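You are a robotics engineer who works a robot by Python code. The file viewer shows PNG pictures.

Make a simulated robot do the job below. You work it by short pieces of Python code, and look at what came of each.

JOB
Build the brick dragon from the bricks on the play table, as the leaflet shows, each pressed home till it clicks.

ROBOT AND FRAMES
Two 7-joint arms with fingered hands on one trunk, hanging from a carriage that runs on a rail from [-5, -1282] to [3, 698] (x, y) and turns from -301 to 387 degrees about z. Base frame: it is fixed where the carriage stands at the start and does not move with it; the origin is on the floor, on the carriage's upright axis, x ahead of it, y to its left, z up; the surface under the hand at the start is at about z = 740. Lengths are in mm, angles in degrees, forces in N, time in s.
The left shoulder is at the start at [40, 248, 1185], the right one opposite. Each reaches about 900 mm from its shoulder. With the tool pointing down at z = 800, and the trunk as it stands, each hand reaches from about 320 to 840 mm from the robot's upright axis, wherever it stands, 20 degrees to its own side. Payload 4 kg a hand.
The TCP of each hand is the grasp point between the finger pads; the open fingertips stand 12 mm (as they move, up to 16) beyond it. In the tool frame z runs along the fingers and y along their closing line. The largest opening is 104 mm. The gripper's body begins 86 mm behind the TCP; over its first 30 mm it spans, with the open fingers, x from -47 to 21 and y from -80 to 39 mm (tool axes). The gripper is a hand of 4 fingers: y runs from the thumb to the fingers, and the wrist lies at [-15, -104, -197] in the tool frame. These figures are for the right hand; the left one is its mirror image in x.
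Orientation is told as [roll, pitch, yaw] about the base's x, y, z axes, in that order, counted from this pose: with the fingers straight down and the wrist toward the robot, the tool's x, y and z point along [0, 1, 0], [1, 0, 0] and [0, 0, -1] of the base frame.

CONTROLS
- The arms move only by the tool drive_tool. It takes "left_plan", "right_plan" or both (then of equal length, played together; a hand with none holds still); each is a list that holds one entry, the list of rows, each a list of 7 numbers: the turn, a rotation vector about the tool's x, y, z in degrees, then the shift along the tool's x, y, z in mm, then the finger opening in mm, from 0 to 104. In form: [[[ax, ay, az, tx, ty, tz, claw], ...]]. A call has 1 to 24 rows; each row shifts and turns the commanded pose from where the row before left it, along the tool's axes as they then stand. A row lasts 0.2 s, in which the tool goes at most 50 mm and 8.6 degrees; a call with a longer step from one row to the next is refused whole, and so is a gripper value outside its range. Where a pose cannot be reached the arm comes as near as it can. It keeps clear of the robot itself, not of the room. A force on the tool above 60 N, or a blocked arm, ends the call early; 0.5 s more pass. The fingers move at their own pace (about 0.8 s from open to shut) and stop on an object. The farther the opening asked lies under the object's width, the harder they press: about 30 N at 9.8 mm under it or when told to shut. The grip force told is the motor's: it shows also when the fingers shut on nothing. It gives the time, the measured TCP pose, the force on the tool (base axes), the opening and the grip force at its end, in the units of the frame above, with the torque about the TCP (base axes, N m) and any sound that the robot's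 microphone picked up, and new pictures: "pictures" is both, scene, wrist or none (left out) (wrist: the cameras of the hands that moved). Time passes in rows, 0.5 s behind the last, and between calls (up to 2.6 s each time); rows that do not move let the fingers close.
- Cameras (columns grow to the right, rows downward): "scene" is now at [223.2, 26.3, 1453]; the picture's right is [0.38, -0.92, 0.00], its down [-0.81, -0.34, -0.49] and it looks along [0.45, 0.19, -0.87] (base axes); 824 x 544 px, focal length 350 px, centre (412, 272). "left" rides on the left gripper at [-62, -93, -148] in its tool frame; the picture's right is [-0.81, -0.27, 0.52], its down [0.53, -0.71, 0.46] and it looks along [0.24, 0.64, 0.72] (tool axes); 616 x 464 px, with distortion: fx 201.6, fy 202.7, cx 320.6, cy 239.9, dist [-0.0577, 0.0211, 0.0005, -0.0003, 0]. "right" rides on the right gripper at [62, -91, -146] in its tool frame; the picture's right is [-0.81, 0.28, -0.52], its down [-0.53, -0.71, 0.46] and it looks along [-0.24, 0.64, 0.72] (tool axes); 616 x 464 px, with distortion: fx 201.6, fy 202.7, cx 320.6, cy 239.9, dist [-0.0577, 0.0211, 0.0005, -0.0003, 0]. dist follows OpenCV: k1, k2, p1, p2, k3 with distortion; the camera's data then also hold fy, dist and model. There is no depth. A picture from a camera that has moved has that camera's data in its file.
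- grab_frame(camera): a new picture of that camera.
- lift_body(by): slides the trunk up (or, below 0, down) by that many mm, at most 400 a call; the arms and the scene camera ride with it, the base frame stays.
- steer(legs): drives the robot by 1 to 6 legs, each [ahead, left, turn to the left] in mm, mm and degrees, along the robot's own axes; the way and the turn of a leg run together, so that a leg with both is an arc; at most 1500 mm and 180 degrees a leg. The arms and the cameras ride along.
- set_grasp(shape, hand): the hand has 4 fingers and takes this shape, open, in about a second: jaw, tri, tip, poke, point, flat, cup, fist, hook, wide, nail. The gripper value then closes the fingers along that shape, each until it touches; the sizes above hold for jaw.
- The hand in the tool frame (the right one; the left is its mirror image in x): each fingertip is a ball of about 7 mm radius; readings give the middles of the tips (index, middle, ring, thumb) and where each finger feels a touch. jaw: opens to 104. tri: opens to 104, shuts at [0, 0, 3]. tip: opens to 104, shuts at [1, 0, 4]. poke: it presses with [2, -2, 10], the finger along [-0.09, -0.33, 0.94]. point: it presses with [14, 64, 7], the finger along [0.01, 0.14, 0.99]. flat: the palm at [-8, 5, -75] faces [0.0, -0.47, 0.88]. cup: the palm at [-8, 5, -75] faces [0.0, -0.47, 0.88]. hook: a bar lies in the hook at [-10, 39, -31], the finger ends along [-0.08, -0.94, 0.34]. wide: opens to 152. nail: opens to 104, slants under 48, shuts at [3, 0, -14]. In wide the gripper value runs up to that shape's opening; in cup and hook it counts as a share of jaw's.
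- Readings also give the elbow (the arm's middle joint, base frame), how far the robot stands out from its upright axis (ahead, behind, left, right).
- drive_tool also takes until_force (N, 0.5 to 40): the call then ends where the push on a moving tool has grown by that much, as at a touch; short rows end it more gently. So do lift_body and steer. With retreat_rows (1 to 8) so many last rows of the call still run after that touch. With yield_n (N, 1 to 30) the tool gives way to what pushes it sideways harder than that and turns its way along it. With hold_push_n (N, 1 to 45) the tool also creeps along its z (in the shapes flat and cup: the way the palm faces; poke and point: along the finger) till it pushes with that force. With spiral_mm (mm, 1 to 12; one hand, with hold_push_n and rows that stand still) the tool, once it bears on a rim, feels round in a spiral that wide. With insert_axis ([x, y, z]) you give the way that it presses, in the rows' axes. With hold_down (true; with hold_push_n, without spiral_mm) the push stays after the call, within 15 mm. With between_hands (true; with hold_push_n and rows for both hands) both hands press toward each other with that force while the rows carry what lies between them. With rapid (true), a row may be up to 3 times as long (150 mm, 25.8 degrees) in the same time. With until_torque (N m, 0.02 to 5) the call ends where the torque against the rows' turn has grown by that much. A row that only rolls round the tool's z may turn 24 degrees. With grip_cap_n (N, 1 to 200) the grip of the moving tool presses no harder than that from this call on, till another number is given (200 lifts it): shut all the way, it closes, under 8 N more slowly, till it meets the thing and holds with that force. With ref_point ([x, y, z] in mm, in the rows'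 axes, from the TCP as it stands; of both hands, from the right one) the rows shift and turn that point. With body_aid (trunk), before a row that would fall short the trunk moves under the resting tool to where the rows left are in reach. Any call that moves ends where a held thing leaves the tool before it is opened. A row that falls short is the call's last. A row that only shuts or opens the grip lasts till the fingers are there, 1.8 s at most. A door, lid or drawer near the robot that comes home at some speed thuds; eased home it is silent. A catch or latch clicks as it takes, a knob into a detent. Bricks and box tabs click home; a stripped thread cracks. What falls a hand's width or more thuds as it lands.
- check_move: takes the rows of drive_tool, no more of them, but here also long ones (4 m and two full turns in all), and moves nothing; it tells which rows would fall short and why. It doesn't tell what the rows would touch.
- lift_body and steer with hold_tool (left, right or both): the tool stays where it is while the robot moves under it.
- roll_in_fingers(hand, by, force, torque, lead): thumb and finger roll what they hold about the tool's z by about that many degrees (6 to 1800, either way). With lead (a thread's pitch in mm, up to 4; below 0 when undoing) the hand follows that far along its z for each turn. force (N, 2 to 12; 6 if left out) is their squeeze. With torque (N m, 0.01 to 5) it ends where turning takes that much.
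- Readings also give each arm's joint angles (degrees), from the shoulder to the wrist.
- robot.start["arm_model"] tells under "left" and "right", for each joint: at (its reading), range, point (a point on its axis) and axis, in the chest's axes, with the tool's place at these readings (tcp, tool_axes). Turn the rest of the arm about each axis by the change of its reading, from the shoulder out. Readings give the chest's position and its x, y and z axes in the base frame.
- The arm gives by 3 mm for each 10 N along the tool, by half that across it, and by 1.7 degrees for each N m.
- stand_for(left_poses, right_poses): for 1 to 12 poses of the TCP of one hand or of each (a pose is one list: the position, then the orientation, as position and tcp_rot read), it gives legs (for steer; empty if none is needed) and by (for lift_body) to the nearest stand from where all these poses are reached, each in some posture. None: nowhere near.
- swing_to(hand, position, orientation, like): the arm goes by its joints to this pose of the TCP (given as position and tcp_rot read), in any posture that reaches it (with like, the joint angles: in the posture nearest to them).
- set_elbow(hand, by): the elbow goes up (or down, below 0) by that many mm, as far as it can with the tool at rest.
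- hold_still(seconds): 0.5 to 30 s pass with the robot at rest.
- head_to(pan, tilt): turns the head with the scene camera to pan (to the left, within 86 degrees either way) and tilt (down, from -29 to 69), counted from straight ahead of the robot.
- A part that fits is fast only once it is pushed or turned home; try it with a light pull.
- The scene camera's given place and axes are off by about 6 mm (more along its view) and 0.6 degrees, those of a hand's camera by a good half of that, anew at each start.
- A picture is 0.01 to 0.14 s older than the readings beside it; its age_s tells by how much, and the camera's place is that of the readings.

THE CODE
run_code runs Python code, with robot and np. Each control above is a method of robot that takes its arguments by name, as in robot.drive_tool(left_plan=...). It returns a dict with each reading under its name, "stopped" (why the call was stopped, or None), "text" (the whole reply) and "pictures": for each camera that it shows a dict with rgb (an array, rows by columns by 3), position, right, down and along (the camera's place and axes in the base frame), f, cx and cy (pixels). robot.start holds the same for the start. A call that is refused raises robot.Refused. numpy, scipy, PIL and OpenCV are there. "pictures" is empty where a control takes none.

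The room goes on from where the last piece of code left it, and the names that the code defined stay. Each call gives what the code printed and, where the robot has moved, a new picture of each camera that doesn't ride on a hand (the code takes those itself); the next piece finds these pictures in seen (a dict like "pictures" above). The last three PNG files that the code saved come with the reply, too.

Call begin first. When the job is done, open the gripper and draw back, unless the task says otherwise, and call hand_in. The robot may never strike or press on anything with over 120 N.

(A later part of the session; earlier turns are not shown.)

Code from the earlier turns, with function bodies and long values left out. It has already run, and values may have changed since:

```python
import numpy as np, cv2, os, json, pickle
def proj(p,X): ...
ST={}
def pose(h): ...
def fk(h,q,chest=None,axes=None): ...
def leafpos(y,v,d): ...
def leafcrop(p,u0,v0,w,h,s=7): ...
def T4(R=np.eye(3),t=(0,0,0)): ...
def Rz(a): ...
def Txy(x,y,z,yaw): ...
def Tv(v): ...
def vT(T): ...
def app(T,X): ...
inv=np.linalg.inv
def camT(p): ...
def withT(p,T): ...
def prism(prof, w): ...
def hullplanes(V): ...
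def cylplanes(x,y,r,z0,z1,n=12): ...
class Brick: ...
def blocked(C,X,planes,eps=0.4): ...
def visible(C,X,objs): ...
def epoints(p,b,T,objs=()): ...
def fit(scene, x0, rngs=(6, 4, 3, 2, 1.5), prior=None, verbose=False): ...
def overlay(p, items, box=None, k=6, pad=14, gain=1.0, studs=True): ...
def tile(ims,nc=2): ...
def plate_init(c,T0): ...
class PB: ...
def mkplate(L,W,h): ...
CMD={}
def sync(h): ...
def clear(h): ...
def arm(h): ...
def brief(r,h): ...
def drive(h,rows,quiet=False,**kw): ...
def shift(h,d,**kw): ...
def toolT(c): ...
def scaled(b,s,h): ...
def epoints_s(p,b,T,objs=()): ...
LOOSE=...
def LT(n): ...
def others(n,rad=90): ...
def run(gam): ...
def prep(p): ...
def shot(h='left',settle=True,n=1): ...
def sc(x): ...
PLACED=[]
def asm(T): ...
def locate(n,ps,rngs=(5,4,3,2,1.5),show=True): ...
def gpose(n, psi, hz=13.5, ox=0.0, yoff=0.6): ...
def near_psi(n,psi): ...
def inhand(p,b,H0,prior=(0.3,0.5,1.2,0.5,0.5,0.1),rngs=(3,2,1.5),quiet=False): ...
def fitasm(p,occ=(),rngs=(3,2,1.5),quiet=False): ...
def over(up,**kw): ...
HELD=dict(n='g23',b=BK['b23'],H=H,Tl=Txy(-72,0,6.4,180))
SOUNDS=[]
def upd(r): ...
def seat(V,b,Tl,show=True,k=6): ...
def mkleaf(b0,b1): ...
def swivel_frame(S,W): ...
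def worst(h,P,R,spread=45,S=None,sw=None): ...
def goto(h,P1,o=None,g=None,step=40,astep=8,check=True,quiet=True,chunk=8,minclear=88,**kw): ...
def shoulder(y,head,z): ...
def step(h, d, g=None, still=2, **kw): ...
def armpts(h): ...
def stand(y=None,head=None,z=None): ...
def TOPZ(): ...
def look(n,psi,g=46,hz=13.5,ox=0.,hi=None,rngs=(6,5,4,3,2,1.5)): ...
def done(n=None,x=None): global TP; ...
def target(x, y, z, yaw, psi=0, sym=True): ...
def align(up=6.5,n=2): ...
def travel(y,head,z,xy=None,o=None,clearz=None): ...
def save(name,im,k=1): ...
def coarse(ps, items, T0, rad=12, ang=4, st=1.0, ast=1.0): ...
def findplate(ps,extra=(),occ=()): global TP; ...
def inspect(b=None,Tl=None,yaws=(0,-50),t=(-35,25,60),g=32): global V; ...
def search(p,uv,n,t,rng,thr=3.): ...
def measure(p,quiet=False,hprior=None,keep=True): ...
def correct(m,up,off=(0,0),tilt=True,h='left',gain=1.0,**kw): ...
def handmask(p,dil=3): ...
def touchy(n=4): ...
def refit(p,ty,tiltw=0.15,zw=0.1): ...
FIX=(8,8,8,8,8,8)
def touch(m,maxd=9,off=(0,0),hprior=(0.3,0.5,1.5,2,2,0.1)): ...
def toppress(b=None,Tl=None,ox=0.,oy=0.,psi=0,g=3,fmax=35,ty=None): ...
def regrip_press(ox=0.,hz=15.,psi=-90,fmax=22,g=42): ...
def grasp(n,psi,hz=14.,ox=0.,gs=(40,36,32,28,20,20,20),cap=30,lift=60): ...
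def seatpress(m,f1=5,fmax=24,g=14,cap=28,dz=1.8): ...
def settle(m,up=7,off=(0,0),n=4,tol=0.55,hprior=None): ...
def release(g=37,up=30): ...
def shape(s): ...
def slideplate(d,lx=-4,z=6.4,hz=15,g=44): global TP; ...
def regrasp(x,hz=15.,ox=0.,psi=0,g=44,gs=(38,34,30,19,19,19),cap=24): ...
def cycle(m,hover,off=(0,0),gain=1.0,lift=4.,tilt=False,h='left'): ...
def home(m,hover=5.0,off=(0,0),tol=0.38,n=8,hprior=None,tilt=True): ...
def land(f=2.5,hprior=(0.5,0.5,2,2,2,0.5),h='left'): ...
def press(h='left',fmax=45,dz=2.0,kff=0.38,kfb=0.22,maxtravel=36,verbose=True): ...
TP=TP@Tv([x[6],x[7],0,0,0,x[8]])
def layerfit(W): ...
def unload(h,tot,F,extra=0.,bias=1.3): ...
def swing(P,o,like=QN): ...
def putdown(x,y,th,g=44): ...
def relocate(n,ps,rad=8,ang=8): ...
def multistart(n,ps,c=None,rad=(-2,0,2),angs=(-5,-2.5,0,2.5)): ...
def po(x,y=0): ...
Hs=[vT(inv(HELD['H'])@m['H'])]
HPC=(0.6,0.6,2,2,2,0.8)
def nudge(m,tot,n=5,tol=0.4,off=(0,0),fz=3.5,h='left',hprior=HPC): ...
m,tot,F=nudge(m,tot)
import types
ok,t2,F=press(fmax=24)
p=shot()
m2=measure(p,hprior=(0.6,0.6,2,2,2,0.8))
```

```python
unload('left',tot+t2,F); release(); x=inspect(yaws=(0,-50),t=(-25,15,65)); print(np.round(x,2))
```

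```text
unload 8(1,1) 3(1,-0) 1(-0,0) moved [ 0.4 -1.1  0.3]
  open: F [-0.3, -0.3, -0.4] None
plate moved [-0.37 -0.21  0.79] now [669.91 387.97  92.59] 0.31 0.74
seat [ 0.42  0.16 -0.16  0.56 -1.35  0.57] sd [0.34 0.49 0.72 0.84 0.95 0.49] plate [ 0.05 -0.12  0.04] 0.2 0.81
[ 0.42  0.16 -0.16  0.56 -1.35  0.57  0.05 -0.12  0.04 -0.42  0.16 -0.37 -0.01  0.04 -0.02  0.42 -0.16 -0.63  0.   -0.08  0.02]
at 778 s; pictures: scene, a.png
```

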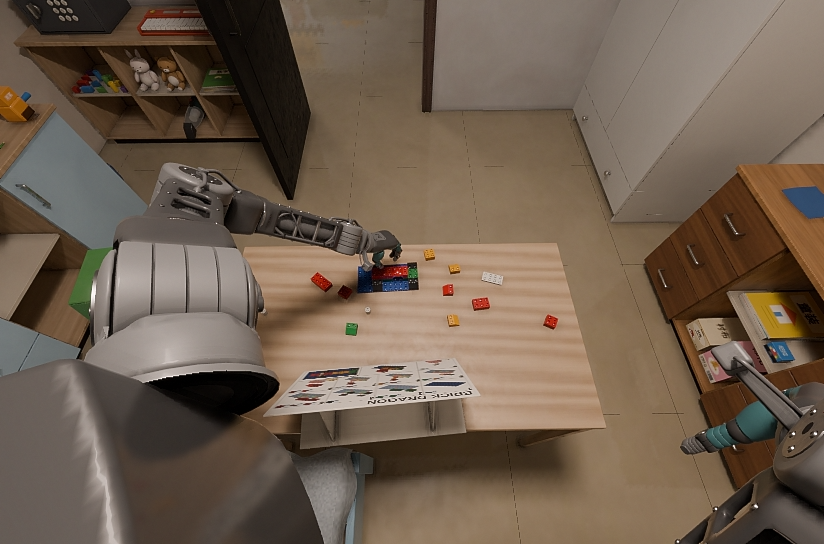

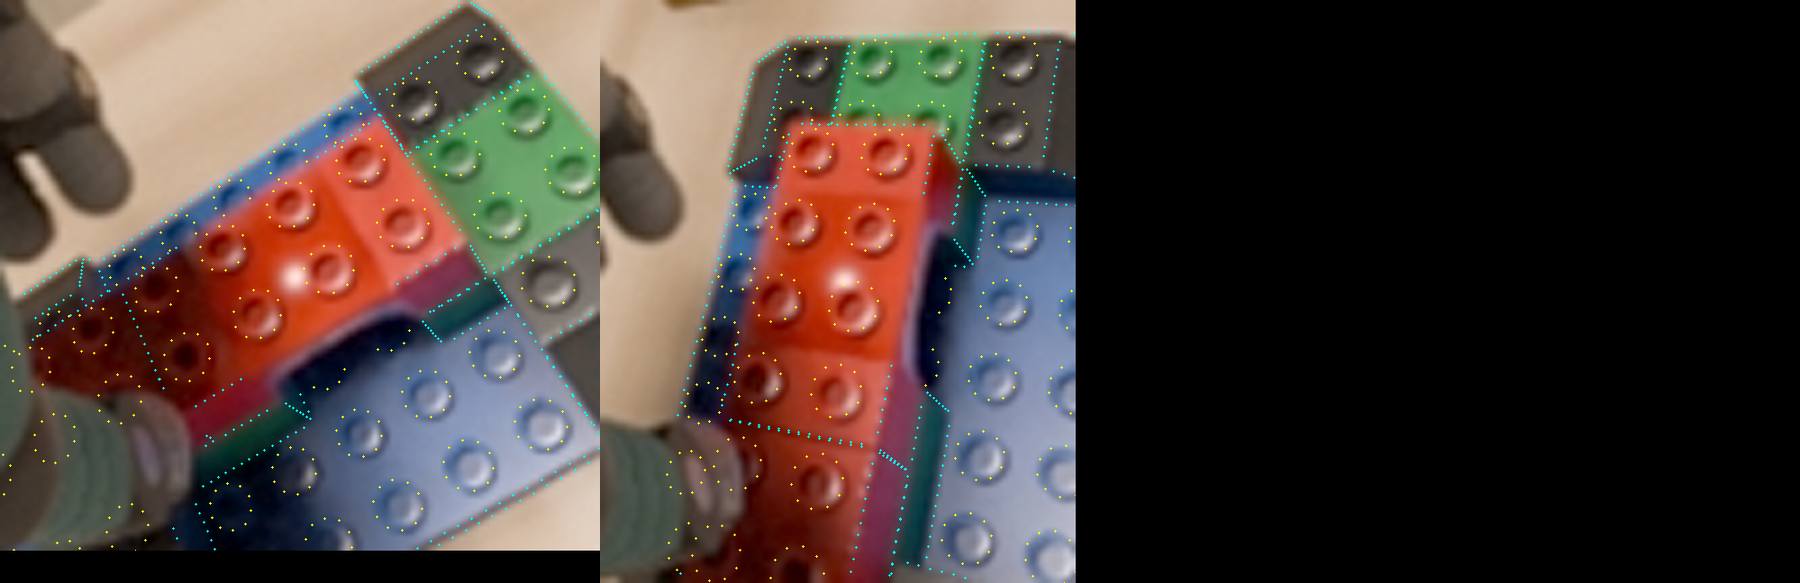

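```python
done(x=x)
print(len(PLACED), arm('left'))
import dis
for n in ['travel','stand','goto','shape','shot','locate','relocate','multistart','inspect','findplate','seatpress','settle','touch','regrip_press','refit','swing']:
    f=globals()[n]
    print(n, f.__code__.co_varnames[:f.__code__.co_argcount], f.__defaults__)
print(pose('left'), TOPZ())
ims=look('r22a',-30,g=44,hz=15)
save('a.png',tile(ims) if isinstance(ims,list) else ims)
print(LOOSE['r22a'])
```

```text
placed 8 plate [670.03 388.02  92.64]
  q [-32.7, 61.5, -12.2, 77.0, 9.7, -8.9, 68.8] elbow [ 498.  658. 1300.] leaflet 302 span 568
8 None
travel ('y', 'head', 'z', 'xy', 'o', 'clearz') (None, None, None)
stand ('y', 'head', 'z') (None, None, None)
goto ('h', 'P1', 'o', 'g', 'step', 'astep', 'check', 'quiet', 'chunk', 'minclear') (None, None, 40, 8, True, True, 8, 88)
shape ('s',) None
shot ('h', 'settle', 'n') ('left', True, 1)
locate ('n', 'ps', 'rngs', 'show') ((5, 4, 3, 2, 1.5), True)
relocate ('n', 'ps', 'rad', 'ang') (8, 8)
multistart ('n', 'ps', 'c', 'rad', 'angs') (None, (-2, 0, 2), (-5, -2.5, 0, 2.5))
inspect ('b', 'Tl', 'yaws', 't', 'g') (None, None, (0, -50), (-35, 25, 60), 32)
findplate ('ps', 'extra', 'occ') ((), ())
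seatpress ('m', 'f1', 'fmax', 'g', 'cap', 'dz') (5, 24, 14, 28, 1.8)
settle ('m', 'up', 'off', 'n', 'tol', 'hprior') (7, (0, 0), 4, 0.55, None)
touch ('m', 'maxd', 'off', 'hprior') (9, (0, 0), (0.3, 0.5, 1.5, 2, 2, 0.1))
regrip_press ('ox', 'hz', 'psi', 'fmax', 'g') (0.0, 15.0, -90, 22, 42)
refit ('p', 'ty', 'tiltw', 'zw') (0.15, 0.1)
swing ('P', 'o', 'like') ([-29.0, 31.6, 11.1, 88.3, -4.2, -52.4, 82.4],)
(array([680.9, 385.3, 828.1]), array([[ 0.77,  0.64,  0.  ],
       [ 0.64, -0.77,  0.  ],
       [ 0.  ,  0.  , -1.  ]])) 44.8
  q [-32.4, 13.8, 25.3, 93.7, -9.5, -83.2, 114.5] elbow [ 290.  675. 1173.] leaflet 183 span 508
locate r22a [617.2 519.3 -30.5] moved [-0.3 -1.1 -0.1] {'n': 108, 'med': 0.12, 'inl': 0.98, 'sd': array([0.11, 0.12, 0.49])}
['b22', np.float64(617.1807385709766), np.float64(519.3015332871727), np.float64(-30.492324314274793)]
at 783 s; pictures: scene, a.png
```

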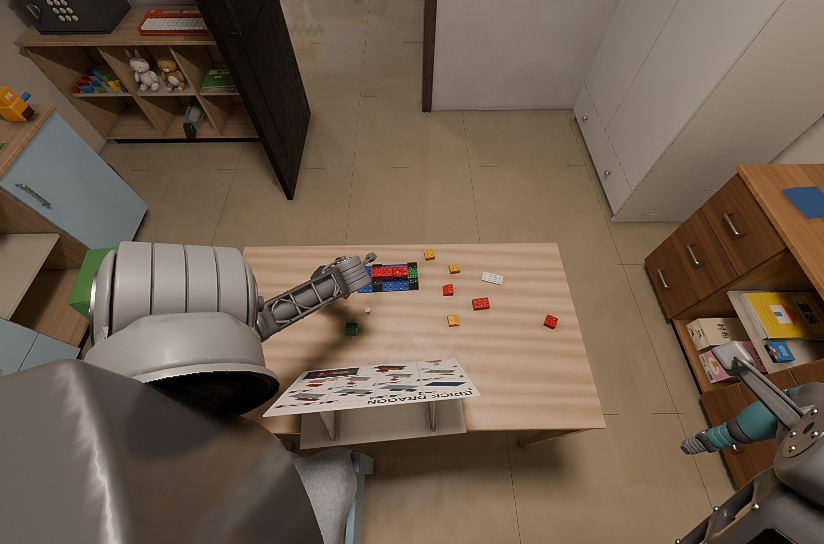

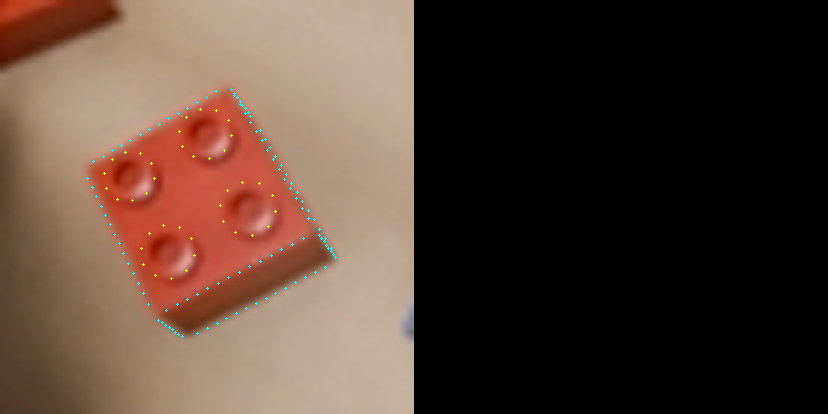

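```python
print([j['range'] for j in robot.start['arm_model']['left']['joints']] if 'joints' in robot.start['arm_model']['left'] else robot.start['arm_model']['left'].keys())
print(pose('left'))
grasp('r22a',-30,hz=15.0,ox=0,gs=(40,36,32,28,19,19,19),cap=22)
arm('left')
```

```text
dict_keys(['at', 'range', 'point', 'axis', 'slides', 'tcp', 'tool_axes'])
(array([585.3, 533.6, 828.7]), array([[-0.86,  0.51, -0.  ],
       [ 0.51,  0.86, -0.  ],
       [ 0.  , -0.  , -1.  ]]))
locate r22a [617.5 520.  -30.1] moved [0.4 0.7 0.4] {'n': 72, 'med': 0.2, 'inl': 0.85, 'sd': array([0.13, 0.2 , 0.64])}
locate r22a [617.4 519.6 -30.6] moved [-0.2 -0.4 -0.5] {'n': 41, 'med': 0.08, 'inl': 0.83, 'sd': array([0.16, 0.22, 0.66])}
  before closing, off [-0.72  1.3  -1.33]
locate r22a [617.6 519.6 -30.7] moved [ 0.3  0.  -0.1] {'n': 48, 'med': 0.12, 'inl': 0.69, 'sd': array([0.17, 0.22, 0.68])}
  before closing, off [-0.66  0.99 -0.53]
locate r22a [617.7 520.7 -29.1] moved [0.1 1.  1.6] {'n': 41, 'med': 0.12, 'inl': 0.76, 'sd': array([0.2 , 0.28, 0.77])}
  in hand [ 1.49  2.06 19.14] w 29.2 gf 21.7 [[-8.0, 17.6, 2.8], [8.9, 17.6, 3.3], None, [-0.2, -14.6, 1.8]]
refit [ 1.52  1.65 18.84] [-0.04 -0.41  0.3  -0.06 -0.12  0.27] 0.09 1.0
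  tips [ -8.1  22.3   3.9   0.2 -19.3   1.8]
  q [-26.8, 17.4, 24.3, 86.1, -9.2, -82.1, 114.4] elbow [ 317.  652. 1166.] leaflet 192 span 536
at 793 s; pictures: scene, a.png
```

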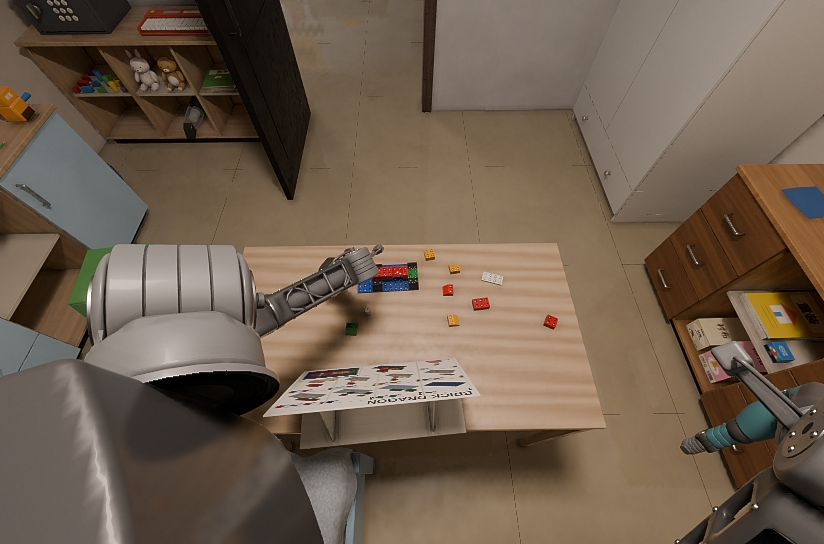

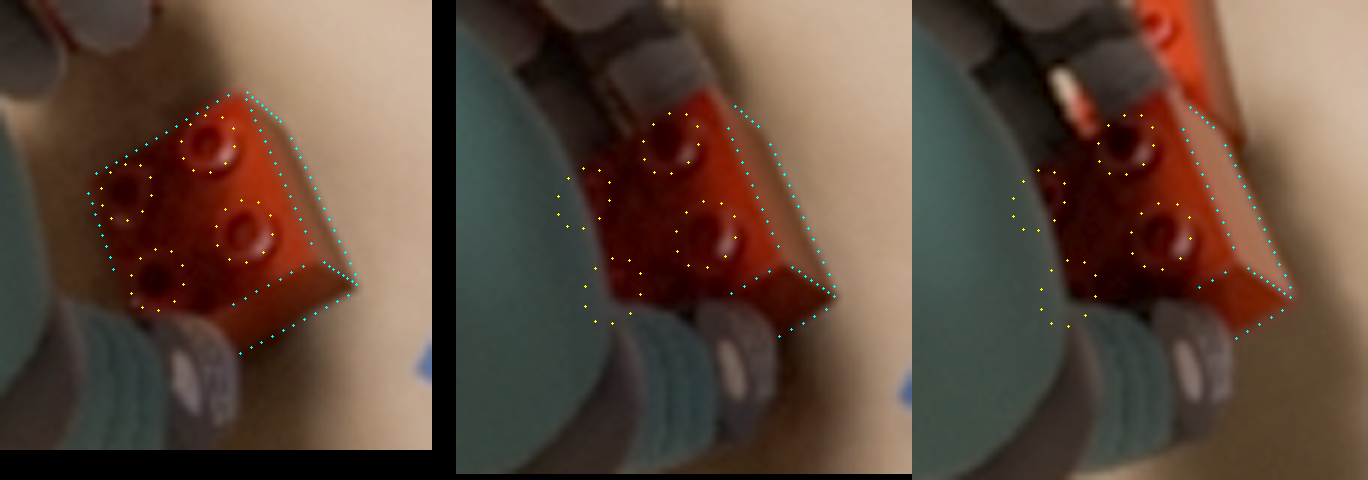

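```python
print(robot.start['arm_model']['left']['range'])
target(-80,0,25.6,0,psi=2)
over(45); arm('left')
p=shot()
findplate([p],occ=[(HELD['b'],p['T']@HELD['H'])])
m=measure(p)
save('a.png',m['im'])
print(np.round(HELD['H'],2))
```

```text
[[-66.0, 170.0], [-23.0, 147.0], [-147.0, 147.0], [2.0, 144.0], [-164.0, 164.0], [-115.0, 115.0], [-172.0, 172.0]]
hand at seat [ 0.02 -0.57  0.99]
  q [-13.2, 32.4, 2.3, 78.7, -5.7, -57.6, 83.2] elbow [ 405.  596. 1178.] leaflet 252 span 562
plate moved [ 0.61  0.84 -0.1 ] now [669.17 388.59  92.54] 0.28 0.7
in hand change [-0.35  0.42 -0.01 -0.02  0.06 -3.51] 44 0.09 0.98
plate [-0.46  0.29  0.81  0.09  0.01 -0.01] 668 0.27 0.73 [0.15 0.1  0.23 0.1  0.09 0.07]
brick from its seat (own axes) [-1.86  1.11 44.9   0.06  0.08 -3.46] tips x [-9.5  1.8]
[[-1.    0.03  0.    1.52]
 [ 0.03  1.    0.01  1.65]
 [-0.    0.01 -1.   18.84]
 [ 0.    0.    0.    1.  ]]
at 796 s; pictures: scene, a.png
```

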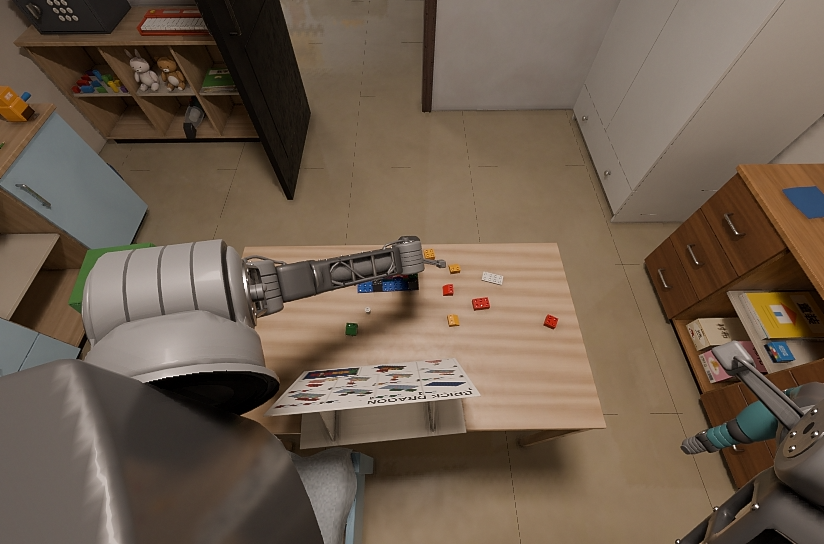

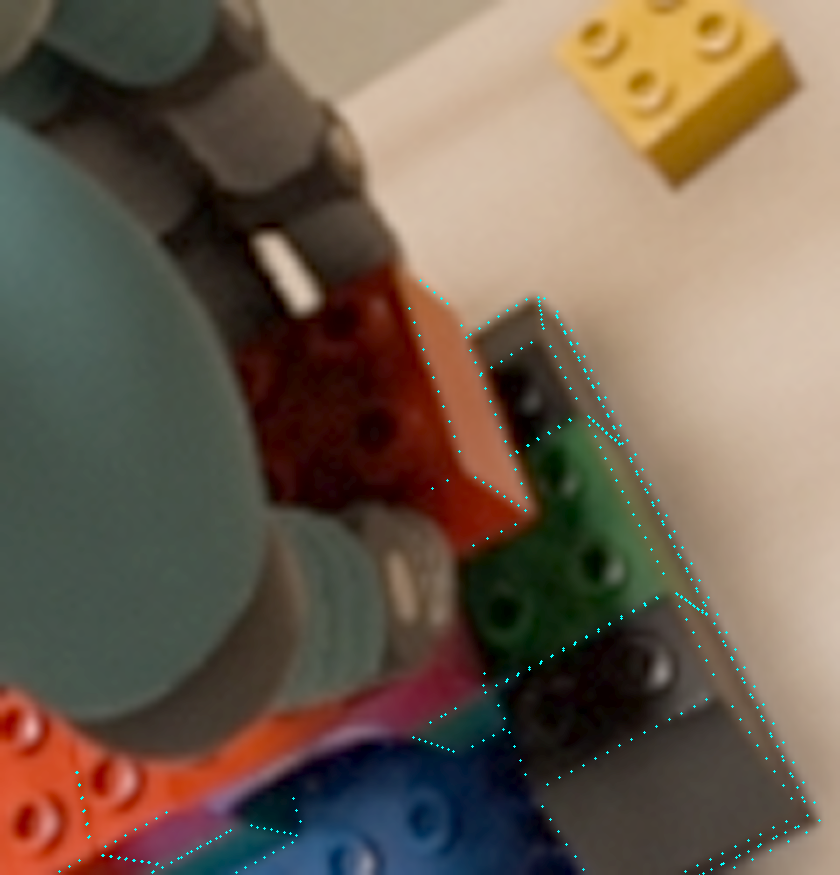

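```python
p=shot(n=4)
r=robot.hold_still(seconds=0.5)
print({k:v for k,v in r.items() if 'touch' in k or 'tips' in k} or list(r.keys()))
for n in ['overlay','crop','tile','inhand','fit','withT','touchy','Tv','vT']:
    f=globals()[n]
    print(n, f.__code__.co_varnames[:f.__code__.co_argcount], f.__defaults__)
m=measure(p,keep=False)
print(np.round(m['H'],3))
uv=proj(p,app(p['T']@m['H'],np.array([[0,0,10.]]))) ; print(uv)
from PIL import Image
u,v=np.array(uv).ravel()[:2]
im=Image.fromarray(np.clip(p['rgb'],0,255).astype(np.uint8)).crop((int(u)-35,int(v)-45,int(u)+55,int(v)+45)).resize((900,900),Image.BICUBIC)
a=(np.array(im)/255.)**0.6*255
save('a.png',a.astype(np.uint8))
```

```text
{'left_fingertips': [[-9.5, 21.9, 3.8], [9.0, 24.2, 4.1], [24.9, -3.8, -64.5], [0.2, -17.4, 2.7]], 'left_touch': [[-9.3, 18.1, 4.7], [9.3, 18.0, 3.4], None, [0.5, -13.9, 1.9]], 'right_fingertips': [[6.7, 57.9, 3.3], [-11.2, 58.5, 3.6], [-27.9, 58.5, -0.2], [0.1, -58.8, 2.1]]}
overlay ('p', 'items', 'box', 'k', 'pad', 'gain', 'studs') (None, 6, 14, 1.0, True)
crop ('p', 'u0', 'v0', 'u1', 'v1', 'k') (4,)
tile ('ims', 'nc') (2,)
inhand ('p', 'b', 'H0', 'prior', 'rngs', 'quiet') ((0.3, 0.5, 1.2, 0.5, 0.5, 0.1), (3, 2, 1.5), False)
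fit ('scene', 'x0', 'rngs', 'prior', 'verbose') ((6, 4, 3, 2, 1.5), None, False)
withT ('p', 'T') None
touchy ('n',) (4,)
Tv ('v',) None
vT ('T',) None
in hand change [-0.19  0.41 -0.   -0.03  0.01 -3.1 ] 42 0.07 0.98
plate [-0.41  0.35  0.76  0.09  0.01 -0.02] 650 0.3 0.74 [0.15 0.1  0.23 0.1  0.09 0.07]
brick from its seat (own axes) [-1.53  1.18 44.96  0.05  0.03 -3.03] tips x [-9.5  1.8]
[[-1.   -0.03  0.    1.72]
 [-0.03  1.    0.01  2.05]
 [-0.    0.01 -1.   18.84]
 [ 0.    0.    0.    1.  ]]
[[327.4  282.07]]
at 797 s; pictures: scene, a.png
```

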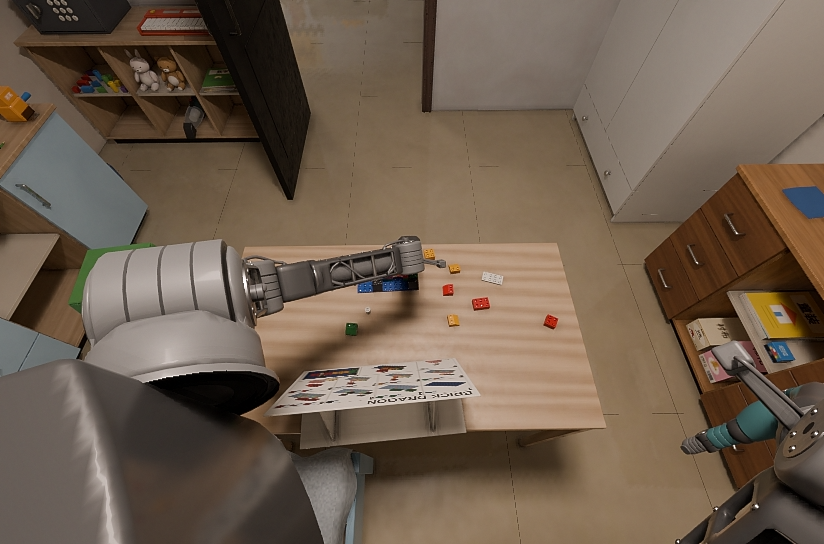

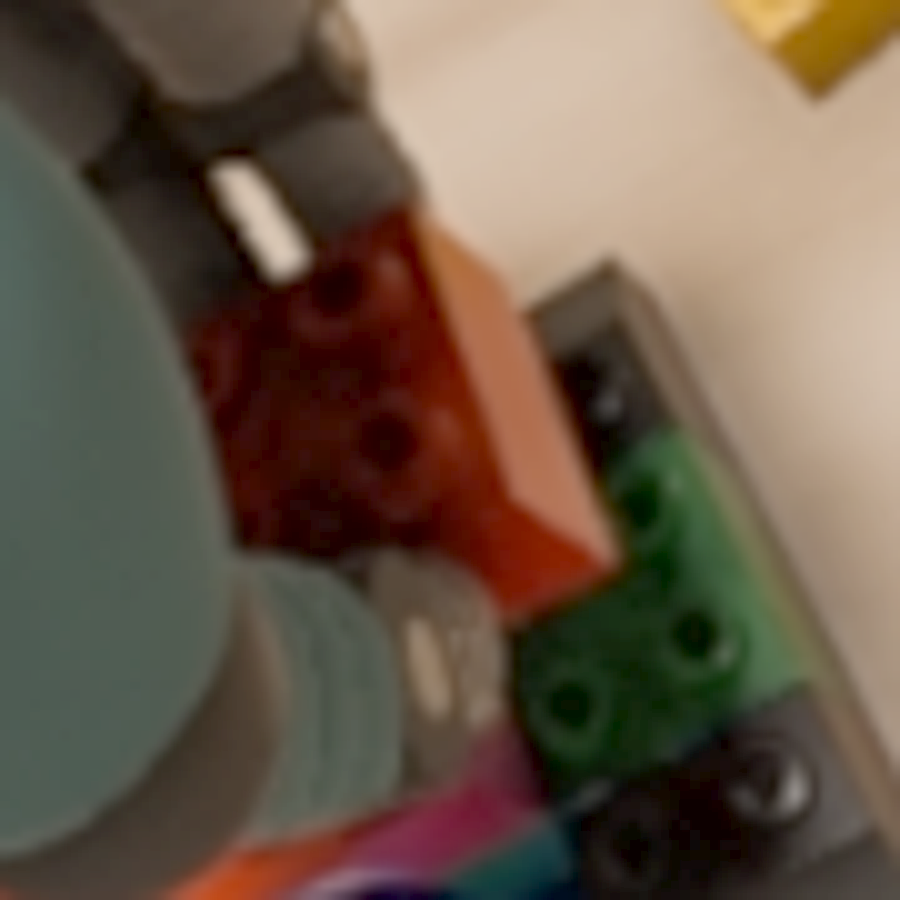

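```python
def ov(p,H,k=9,half=42):
    b=HELD['b']; uv=np.array(proj(p,app(p['T']@H,np.array([[0,0,10.]])))).ravel()
    box=(int(uv[0])-half+10,int(uv[1])-half,int(uv[0])+half+10,int(uv[1])+half)
    return overlay(p,[(b,p['T']@H)],box=box,k=k,gain=1.5)
save('a.png',tile([ov(p,HELD['H']),ov(p,m['H'])]))
print([np.round(touchy(),2) for i in range(2)])
```

```text
Traceback (most recent call last):
  File "code100", line 5, in <module>
    save('a.png',tile([ov(p,HELD['H']),ov(p,m['H'])]))
                       ~~^^^^^^^^^^^^^
  File "code100", line 4, in ov
    return overlay(p,[(b,p['T']@H)],box=box,k=k,gain=1.5)
ValueError: not enough values to unpack (expected 3, got 2)
at 797 s; pictures: none, as the robot has not moved
```

```python
def ov(p,H,k=9,half=42):
    b=HELD['b']; uv=np.array(proj(p,app(p['T']@H,np.array([[0,0,10.]])))).ravel()
    box=(int(uv[0])-half+10,int(uv[1])-half,int(uv[0])+half+10,int(uv[1])+half)
    return overlay(p,[(b,p['T']@H,[])],box=box,k=k,gain=1.5)
save('a.png',tile([ov(p,HELD['H']),ov(p,m['H'])]))
print([np.round(touchy(),2) for i in range(2)],FIX,HPC)
```

```text
[np.float64(1.7), np.float64(1.94)] (8, 8, 8, 8, 8, 8) (0.6, 0.6, 2, 2, 2, 0.8)
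at 801 s; pictures: scene, a.png
```

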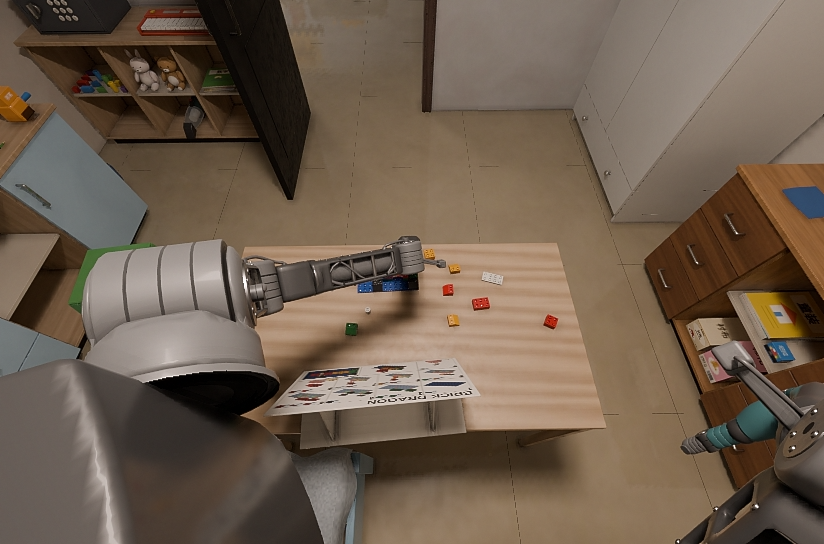

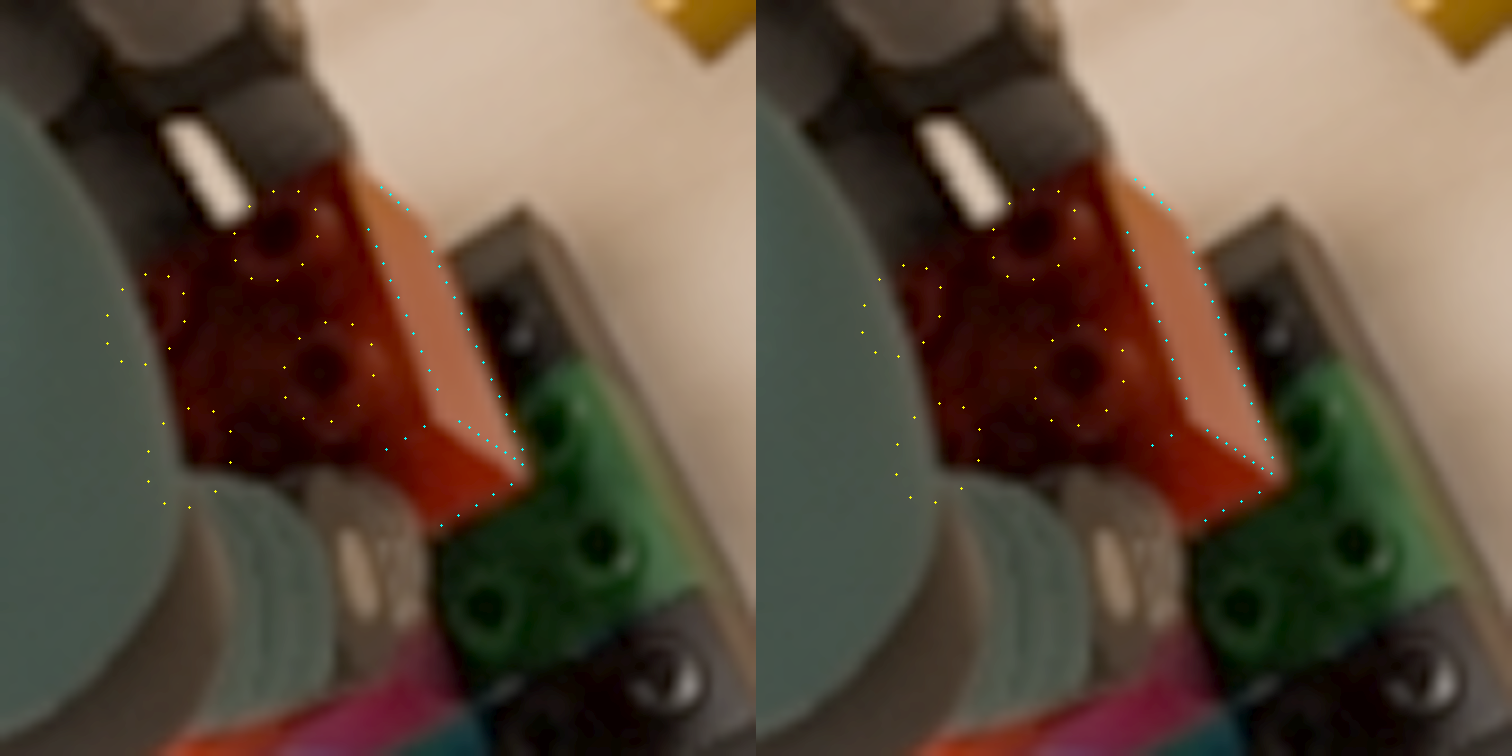

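```python
def Hyaw(H): return np.degrees(np.arctan2(H[1,0]*np.sign(H[0,0]),abs(H[0,0])))
def midH(Ha,Hb,w=0.5): return Ha@Tv(w*vT(inv(Ha)@Hb))
HELD['H']=midH(HELD['H'],m['H']); print(np.round(HELD['H'],3))
m=measure(p,hprior=FIX)
print(po(-2,0))
correct(m,27,off=po(-2,0)); m=measure(shot(),hprior=FIX,quiet=True)
correct(m,10,off=po(-2,0),step=6); m=measure(shot(),hprior=FIX,quiet=True)
m1=measure(m['p'],quiet=False)
save('a.png',m['im'])
```

```text
[[-1.    0.    0.    1.61]
 [ 0.    1.    0.01  1.85]
 [-0.    0.01 -1.   18.84]
 [ 0.    0.    0.    1.  ]]
in hand change [-0.03 -0.    0.01 -0.   -0.01 -0.02] 42 0.2 0.81
plate [-0.41  0.35  0.76  0.09  0.01 -0.02] 650 0.3 0.74 [0.15 0.1  0.23 0.1  0.09 0.07]
brick from its seat (own axes) [-1.47  0.97 44.96  0.06  0.02 -1.5 ] tips x [-9.5  1.8]
(np.float64(2.0), np.float64(2.4492935982947064e-16))
brick from its seat (own axes) [ 1.79 -1.45 27.38  0.02 -0.03  0.04] tips x [-8.1  0.3]
brick from its seat (own axes) [ 2.42  0.74 10.02  0.05 -0.04  0.11] tips x [-8.1  0.3]
in hand change [ 0.23 -0.3  -0.06 -0.01  0.2   0.63] 42 0.16 0.98
plate [-0.46  0.53  0.39  0.08 -0.   -0.09] 582 0.34 0.7 [0.16 0.1  0.22 0.1  0.09 0.08]
brick from its seat (own axes) [2.58 0.44 9.98 0.04 0.14 0.73] tips x [-8.1  0.3]
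at 803 s; pictures: scene, a.png
```

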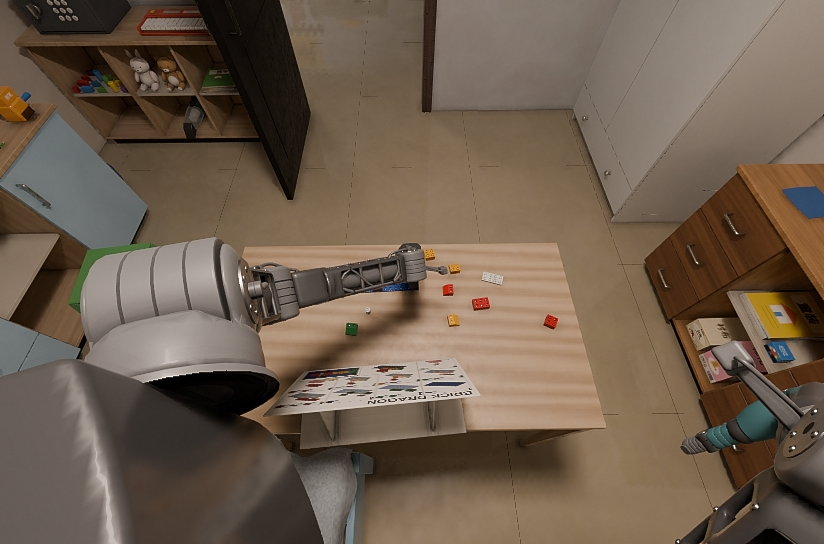

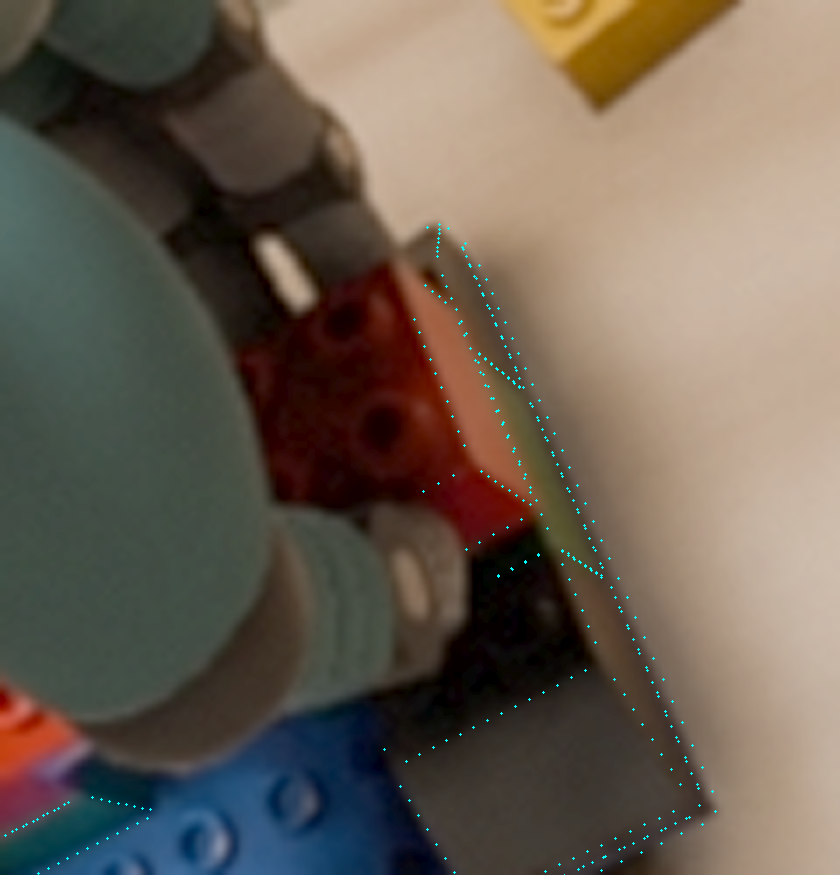

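```python
m=home(m,hover=5,off=(0.3,0))
m,tot,F=land(hprior=(2,2,3,3,3,2))
m,tot,F=nudge(m,tot,off=(0.15,0),hprior=(2,2,3,3,3,2))
print(F)
```

```text
brick from its seat (own axes) [ 2.24  1.24  6.04  0.04 -0.05  0.26] tips x [-8.1  0.3]
brick from its seat (own axes) [ 1.19  1.84  6.24  0.01 -0.05  0.31] tips x [-7.9 -0.6]
brick from its seat (own axes) [ 0.91 -0.32  7.6  -0.02 -0.04  0.09] tips x [-9.  -0.6]
brick from its seat (own axes) [ 0.59 -0.11  4.96 -0.04 -0.02  0.08] tips x [-9.  -0.4]
  landed after -4.0 [ 0.2 -1.2  4.3]
in hand change [ 0.3   0.13 -0.02 -0.    0.08  0.16] 41 0.18 0.93
plate [-0.57  0.61  0.48  0.07 -0.04  0.04] 575 0.28 0.7 [0.14 0.1  0.21 0.1  0.09 0.08]
brick from its seat (own axes) [ 0.48  0.16  2.92  0.13 -0.04  0.17] tips x [-9.  -0.4]
[-0.08 -0.88  4.05]
at 815 s; pictures: scene, b.png
```

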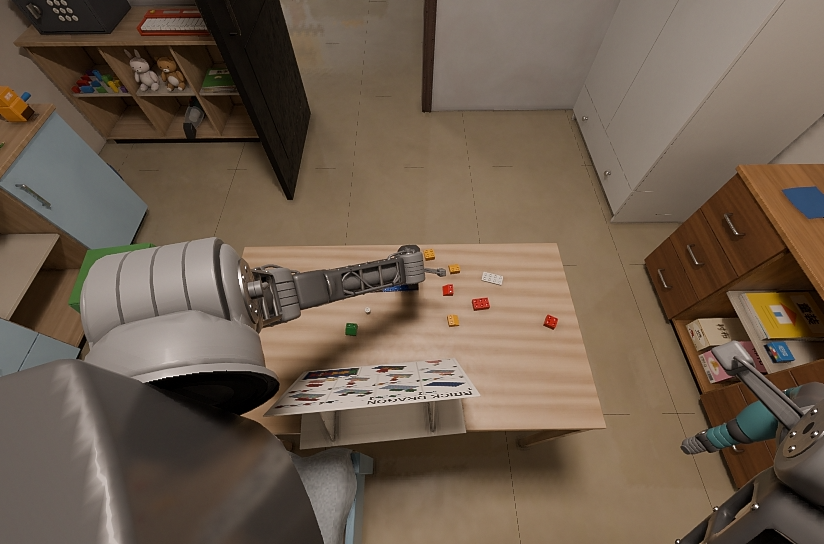

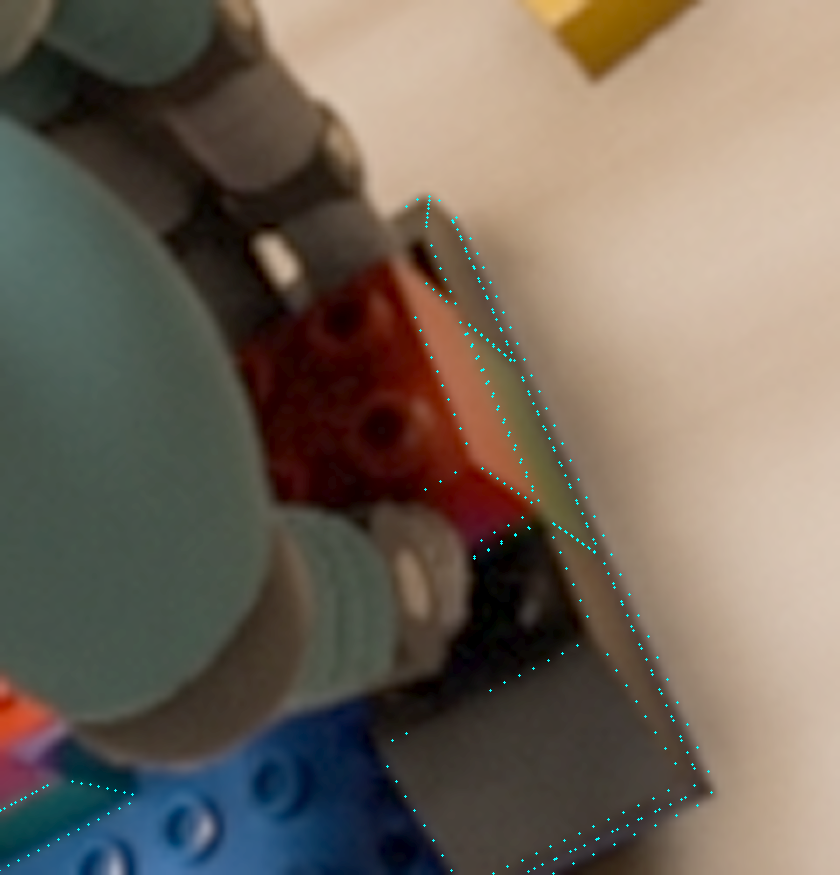

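```python
def pressit(fmax,cap=32,g=14):
    global ok,t2,F,x
    drive('left',[[0,0,0,0,0,0,g]]*2,grip_cap_n=cap,quiet=True)
    ok,t2,F=press(fmax=fmax)
    if ok:
        unload('left',tot+t2,F); release(); x=inspect(yaws=(0,-50),t=(-25,15,65))
    else:
        mm=measure(shot(),hprior=HPC); save('a.png',mm['im'])
pressit(20)
```

```text
press 9/-0.2(-0,-0) 10/-0.4(-0,1) 15/-0.3(-0,2) 18/-1.3(-0,1) 21/-1.4(-2,1)
  no click cmd [-3.5  2.5 -9.5] P [671.9, 307.2, 785.4] M [0.0, -0.01, 0.03] touch [[-9.2, 17.0, 2.7], [9.6, 16.9, 2.6], None, [-0.2, -15.0, 2.1]]
in hand change [-0.37  0.04 -0.02  0.01  0.18  0.15] 42 0.23 0.95
plate [ 0.33  0.42 -0.19  0.05  0.   -0.05] 560 0.31 0.67 [0.14 0.1  0.21 0.1  0.09 0.08]
brick from its seat (own axes) [ 0.05  1.11  1.41  0.05 -0.17  0.14] tips x [-9.2  0.5]
at 820 s; pictures: scene, a.png
```

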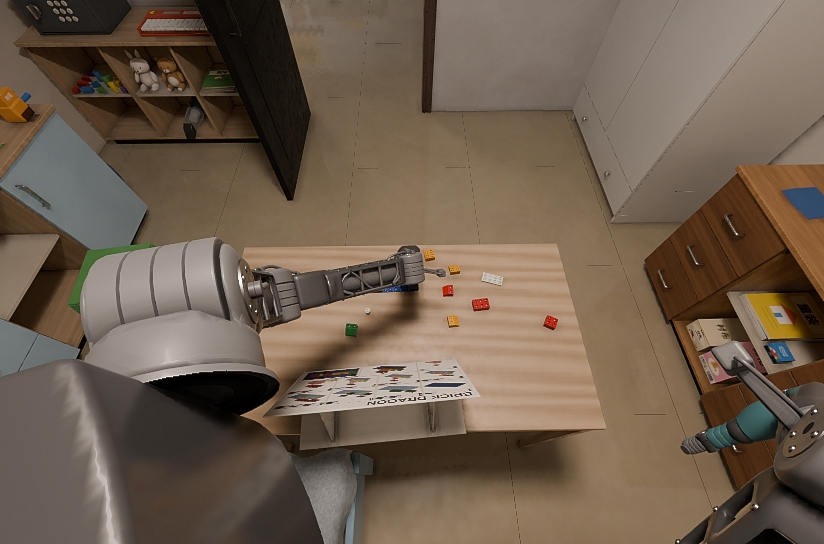

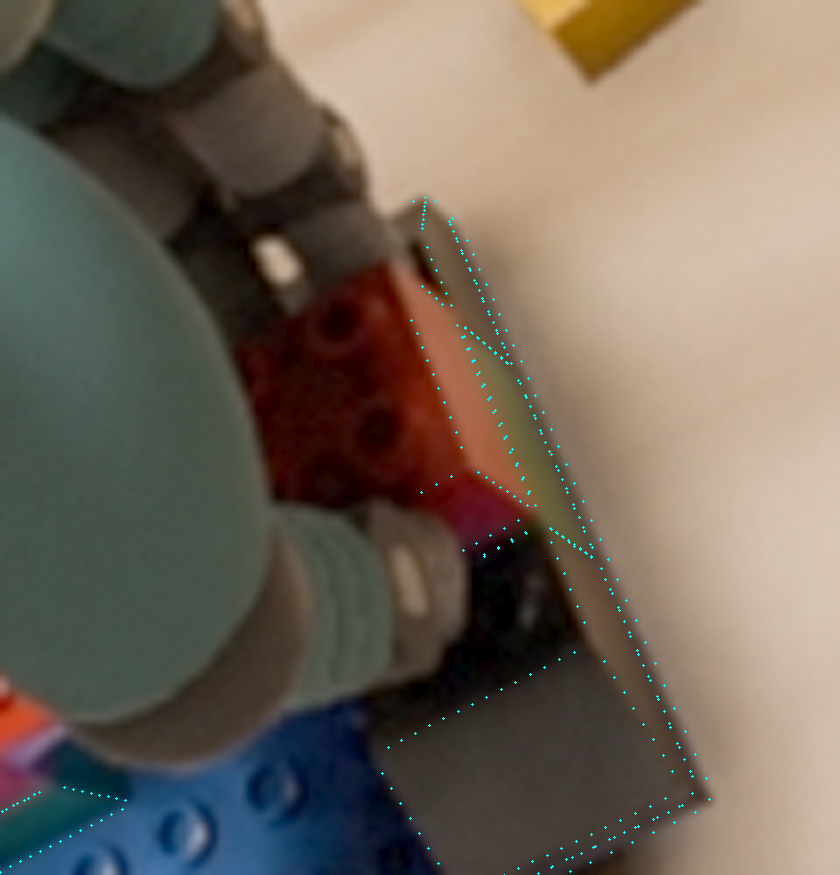

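```python
tot=tot+t2
def ease(tot,F,f=4.0,h='left'):
    S=fk(h,ST[h+'_joint angles'])[2][1];u=(S-CMD[h][0])*[1,1,0];u/=np.linalg.norm(u);log=[]
    for i in range(8):
        if F[2]<f+1.2: break
        z=min(2.5,max(0.6,(F[2]-f)*0.42));d=np.array([0,0,z])-0.38*z*u+np.clip(0.15*F*[1,1,0],-1,1)
        F,r=step(h,d);tot=tot+d;log.append(F.round(1))
    print('  ease',log);return tot,F
tot,F=ease(tot,F)
m=measure(shot(n=2),hprior=(1,1,1,2,2,1)); save('a.png',m['im'])
```

```text
ease [array([ 0.2,  0.3, 16.8]), array([ 1.7, -0.5, 11.3]), array([-0.1, -0.2,  8.6]), array([ 1.2, -0.9,  3.8])]
in hand change [-0.   -0.1  -0.17  0.02  0.18  0.04] 41 0.23 0.95
plate [-0.23 -0.52 -0.53  0.04  0.02 -0.04] 567 0.29 0.68 [0.15 0.1  0.21 0.1  0.09 0.08]
brick from its seat (own axes) [ 0.07  0.62  2.19 -0.21  0.    0.12] tips x [-9.2 -0.5]
at 823 s; pictures: scene, a.png
```

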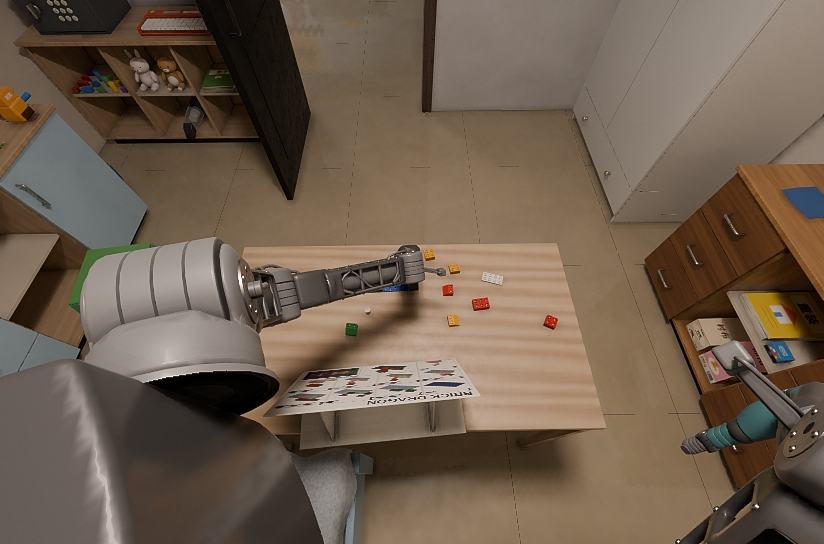

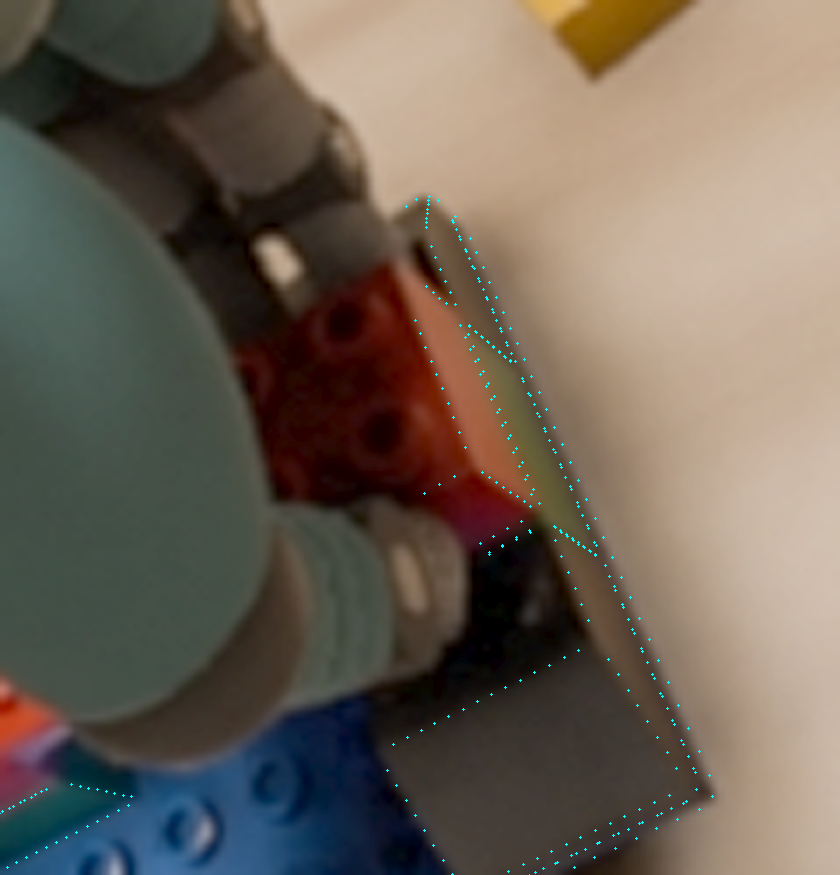

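```python
def slide(dx,dy,dz=0,h='left'):
    global m,tot,F
    d=m['Tt'][:3,:3]@np.array([dx,dy,0.])+[0,0,dz]
    F,r=step(h,d);tot=tot+d
    m=measure(shot(),hprior=(1,1,1,2,2,1),quiet=True)
    print('    F own',(m['Tt'][:3,:3].T@F).round(1),'z',r[h+'_position'][2],'plate',vT(inv(TP)@m['Tp'])[[0,1,5]])
slide(-0.7,0);slide(-0.7,0);slide(0,-0.7);slide(0,-0.7)
save('a.png',m['im'])
```

```text
brick from its seat (own axes) [ 0.03  0.5   2.69 -0.23 -0.01  0.38] tips x [-9.2 -0.5]
    F own [0.4 0.4 1.9] z 785.3 plate [ 0.8   1.41 -0.29]
brick from its seat (own axes) [-0.11  0.57  2.32 -0.26  0.01  0.45] tips x [-9.2 -0.5]
    F own [1.6 0.4 4.6] z 785.2 plate [ 0.73  2.11 -0.38]
brick from its seat (own axes) [-0.72  0.57  2.43 -0.24  0.03  0.44] tips x [-9.2 -0.5]
    F own [0.8 0.5 3.3] z 785.6 plate [ 0.7   2.51 -0.52]
brick from its seat (own axes) [-1.86  0.7   1.4  -0.23  0.13  0.38] tips x [-9.2 -0.5]
    F own [0.2 0.6 2.6] z 785.6 plate [ 0.1   2.67 -0.35]
at 828 s; pictures: scene, a.png
```

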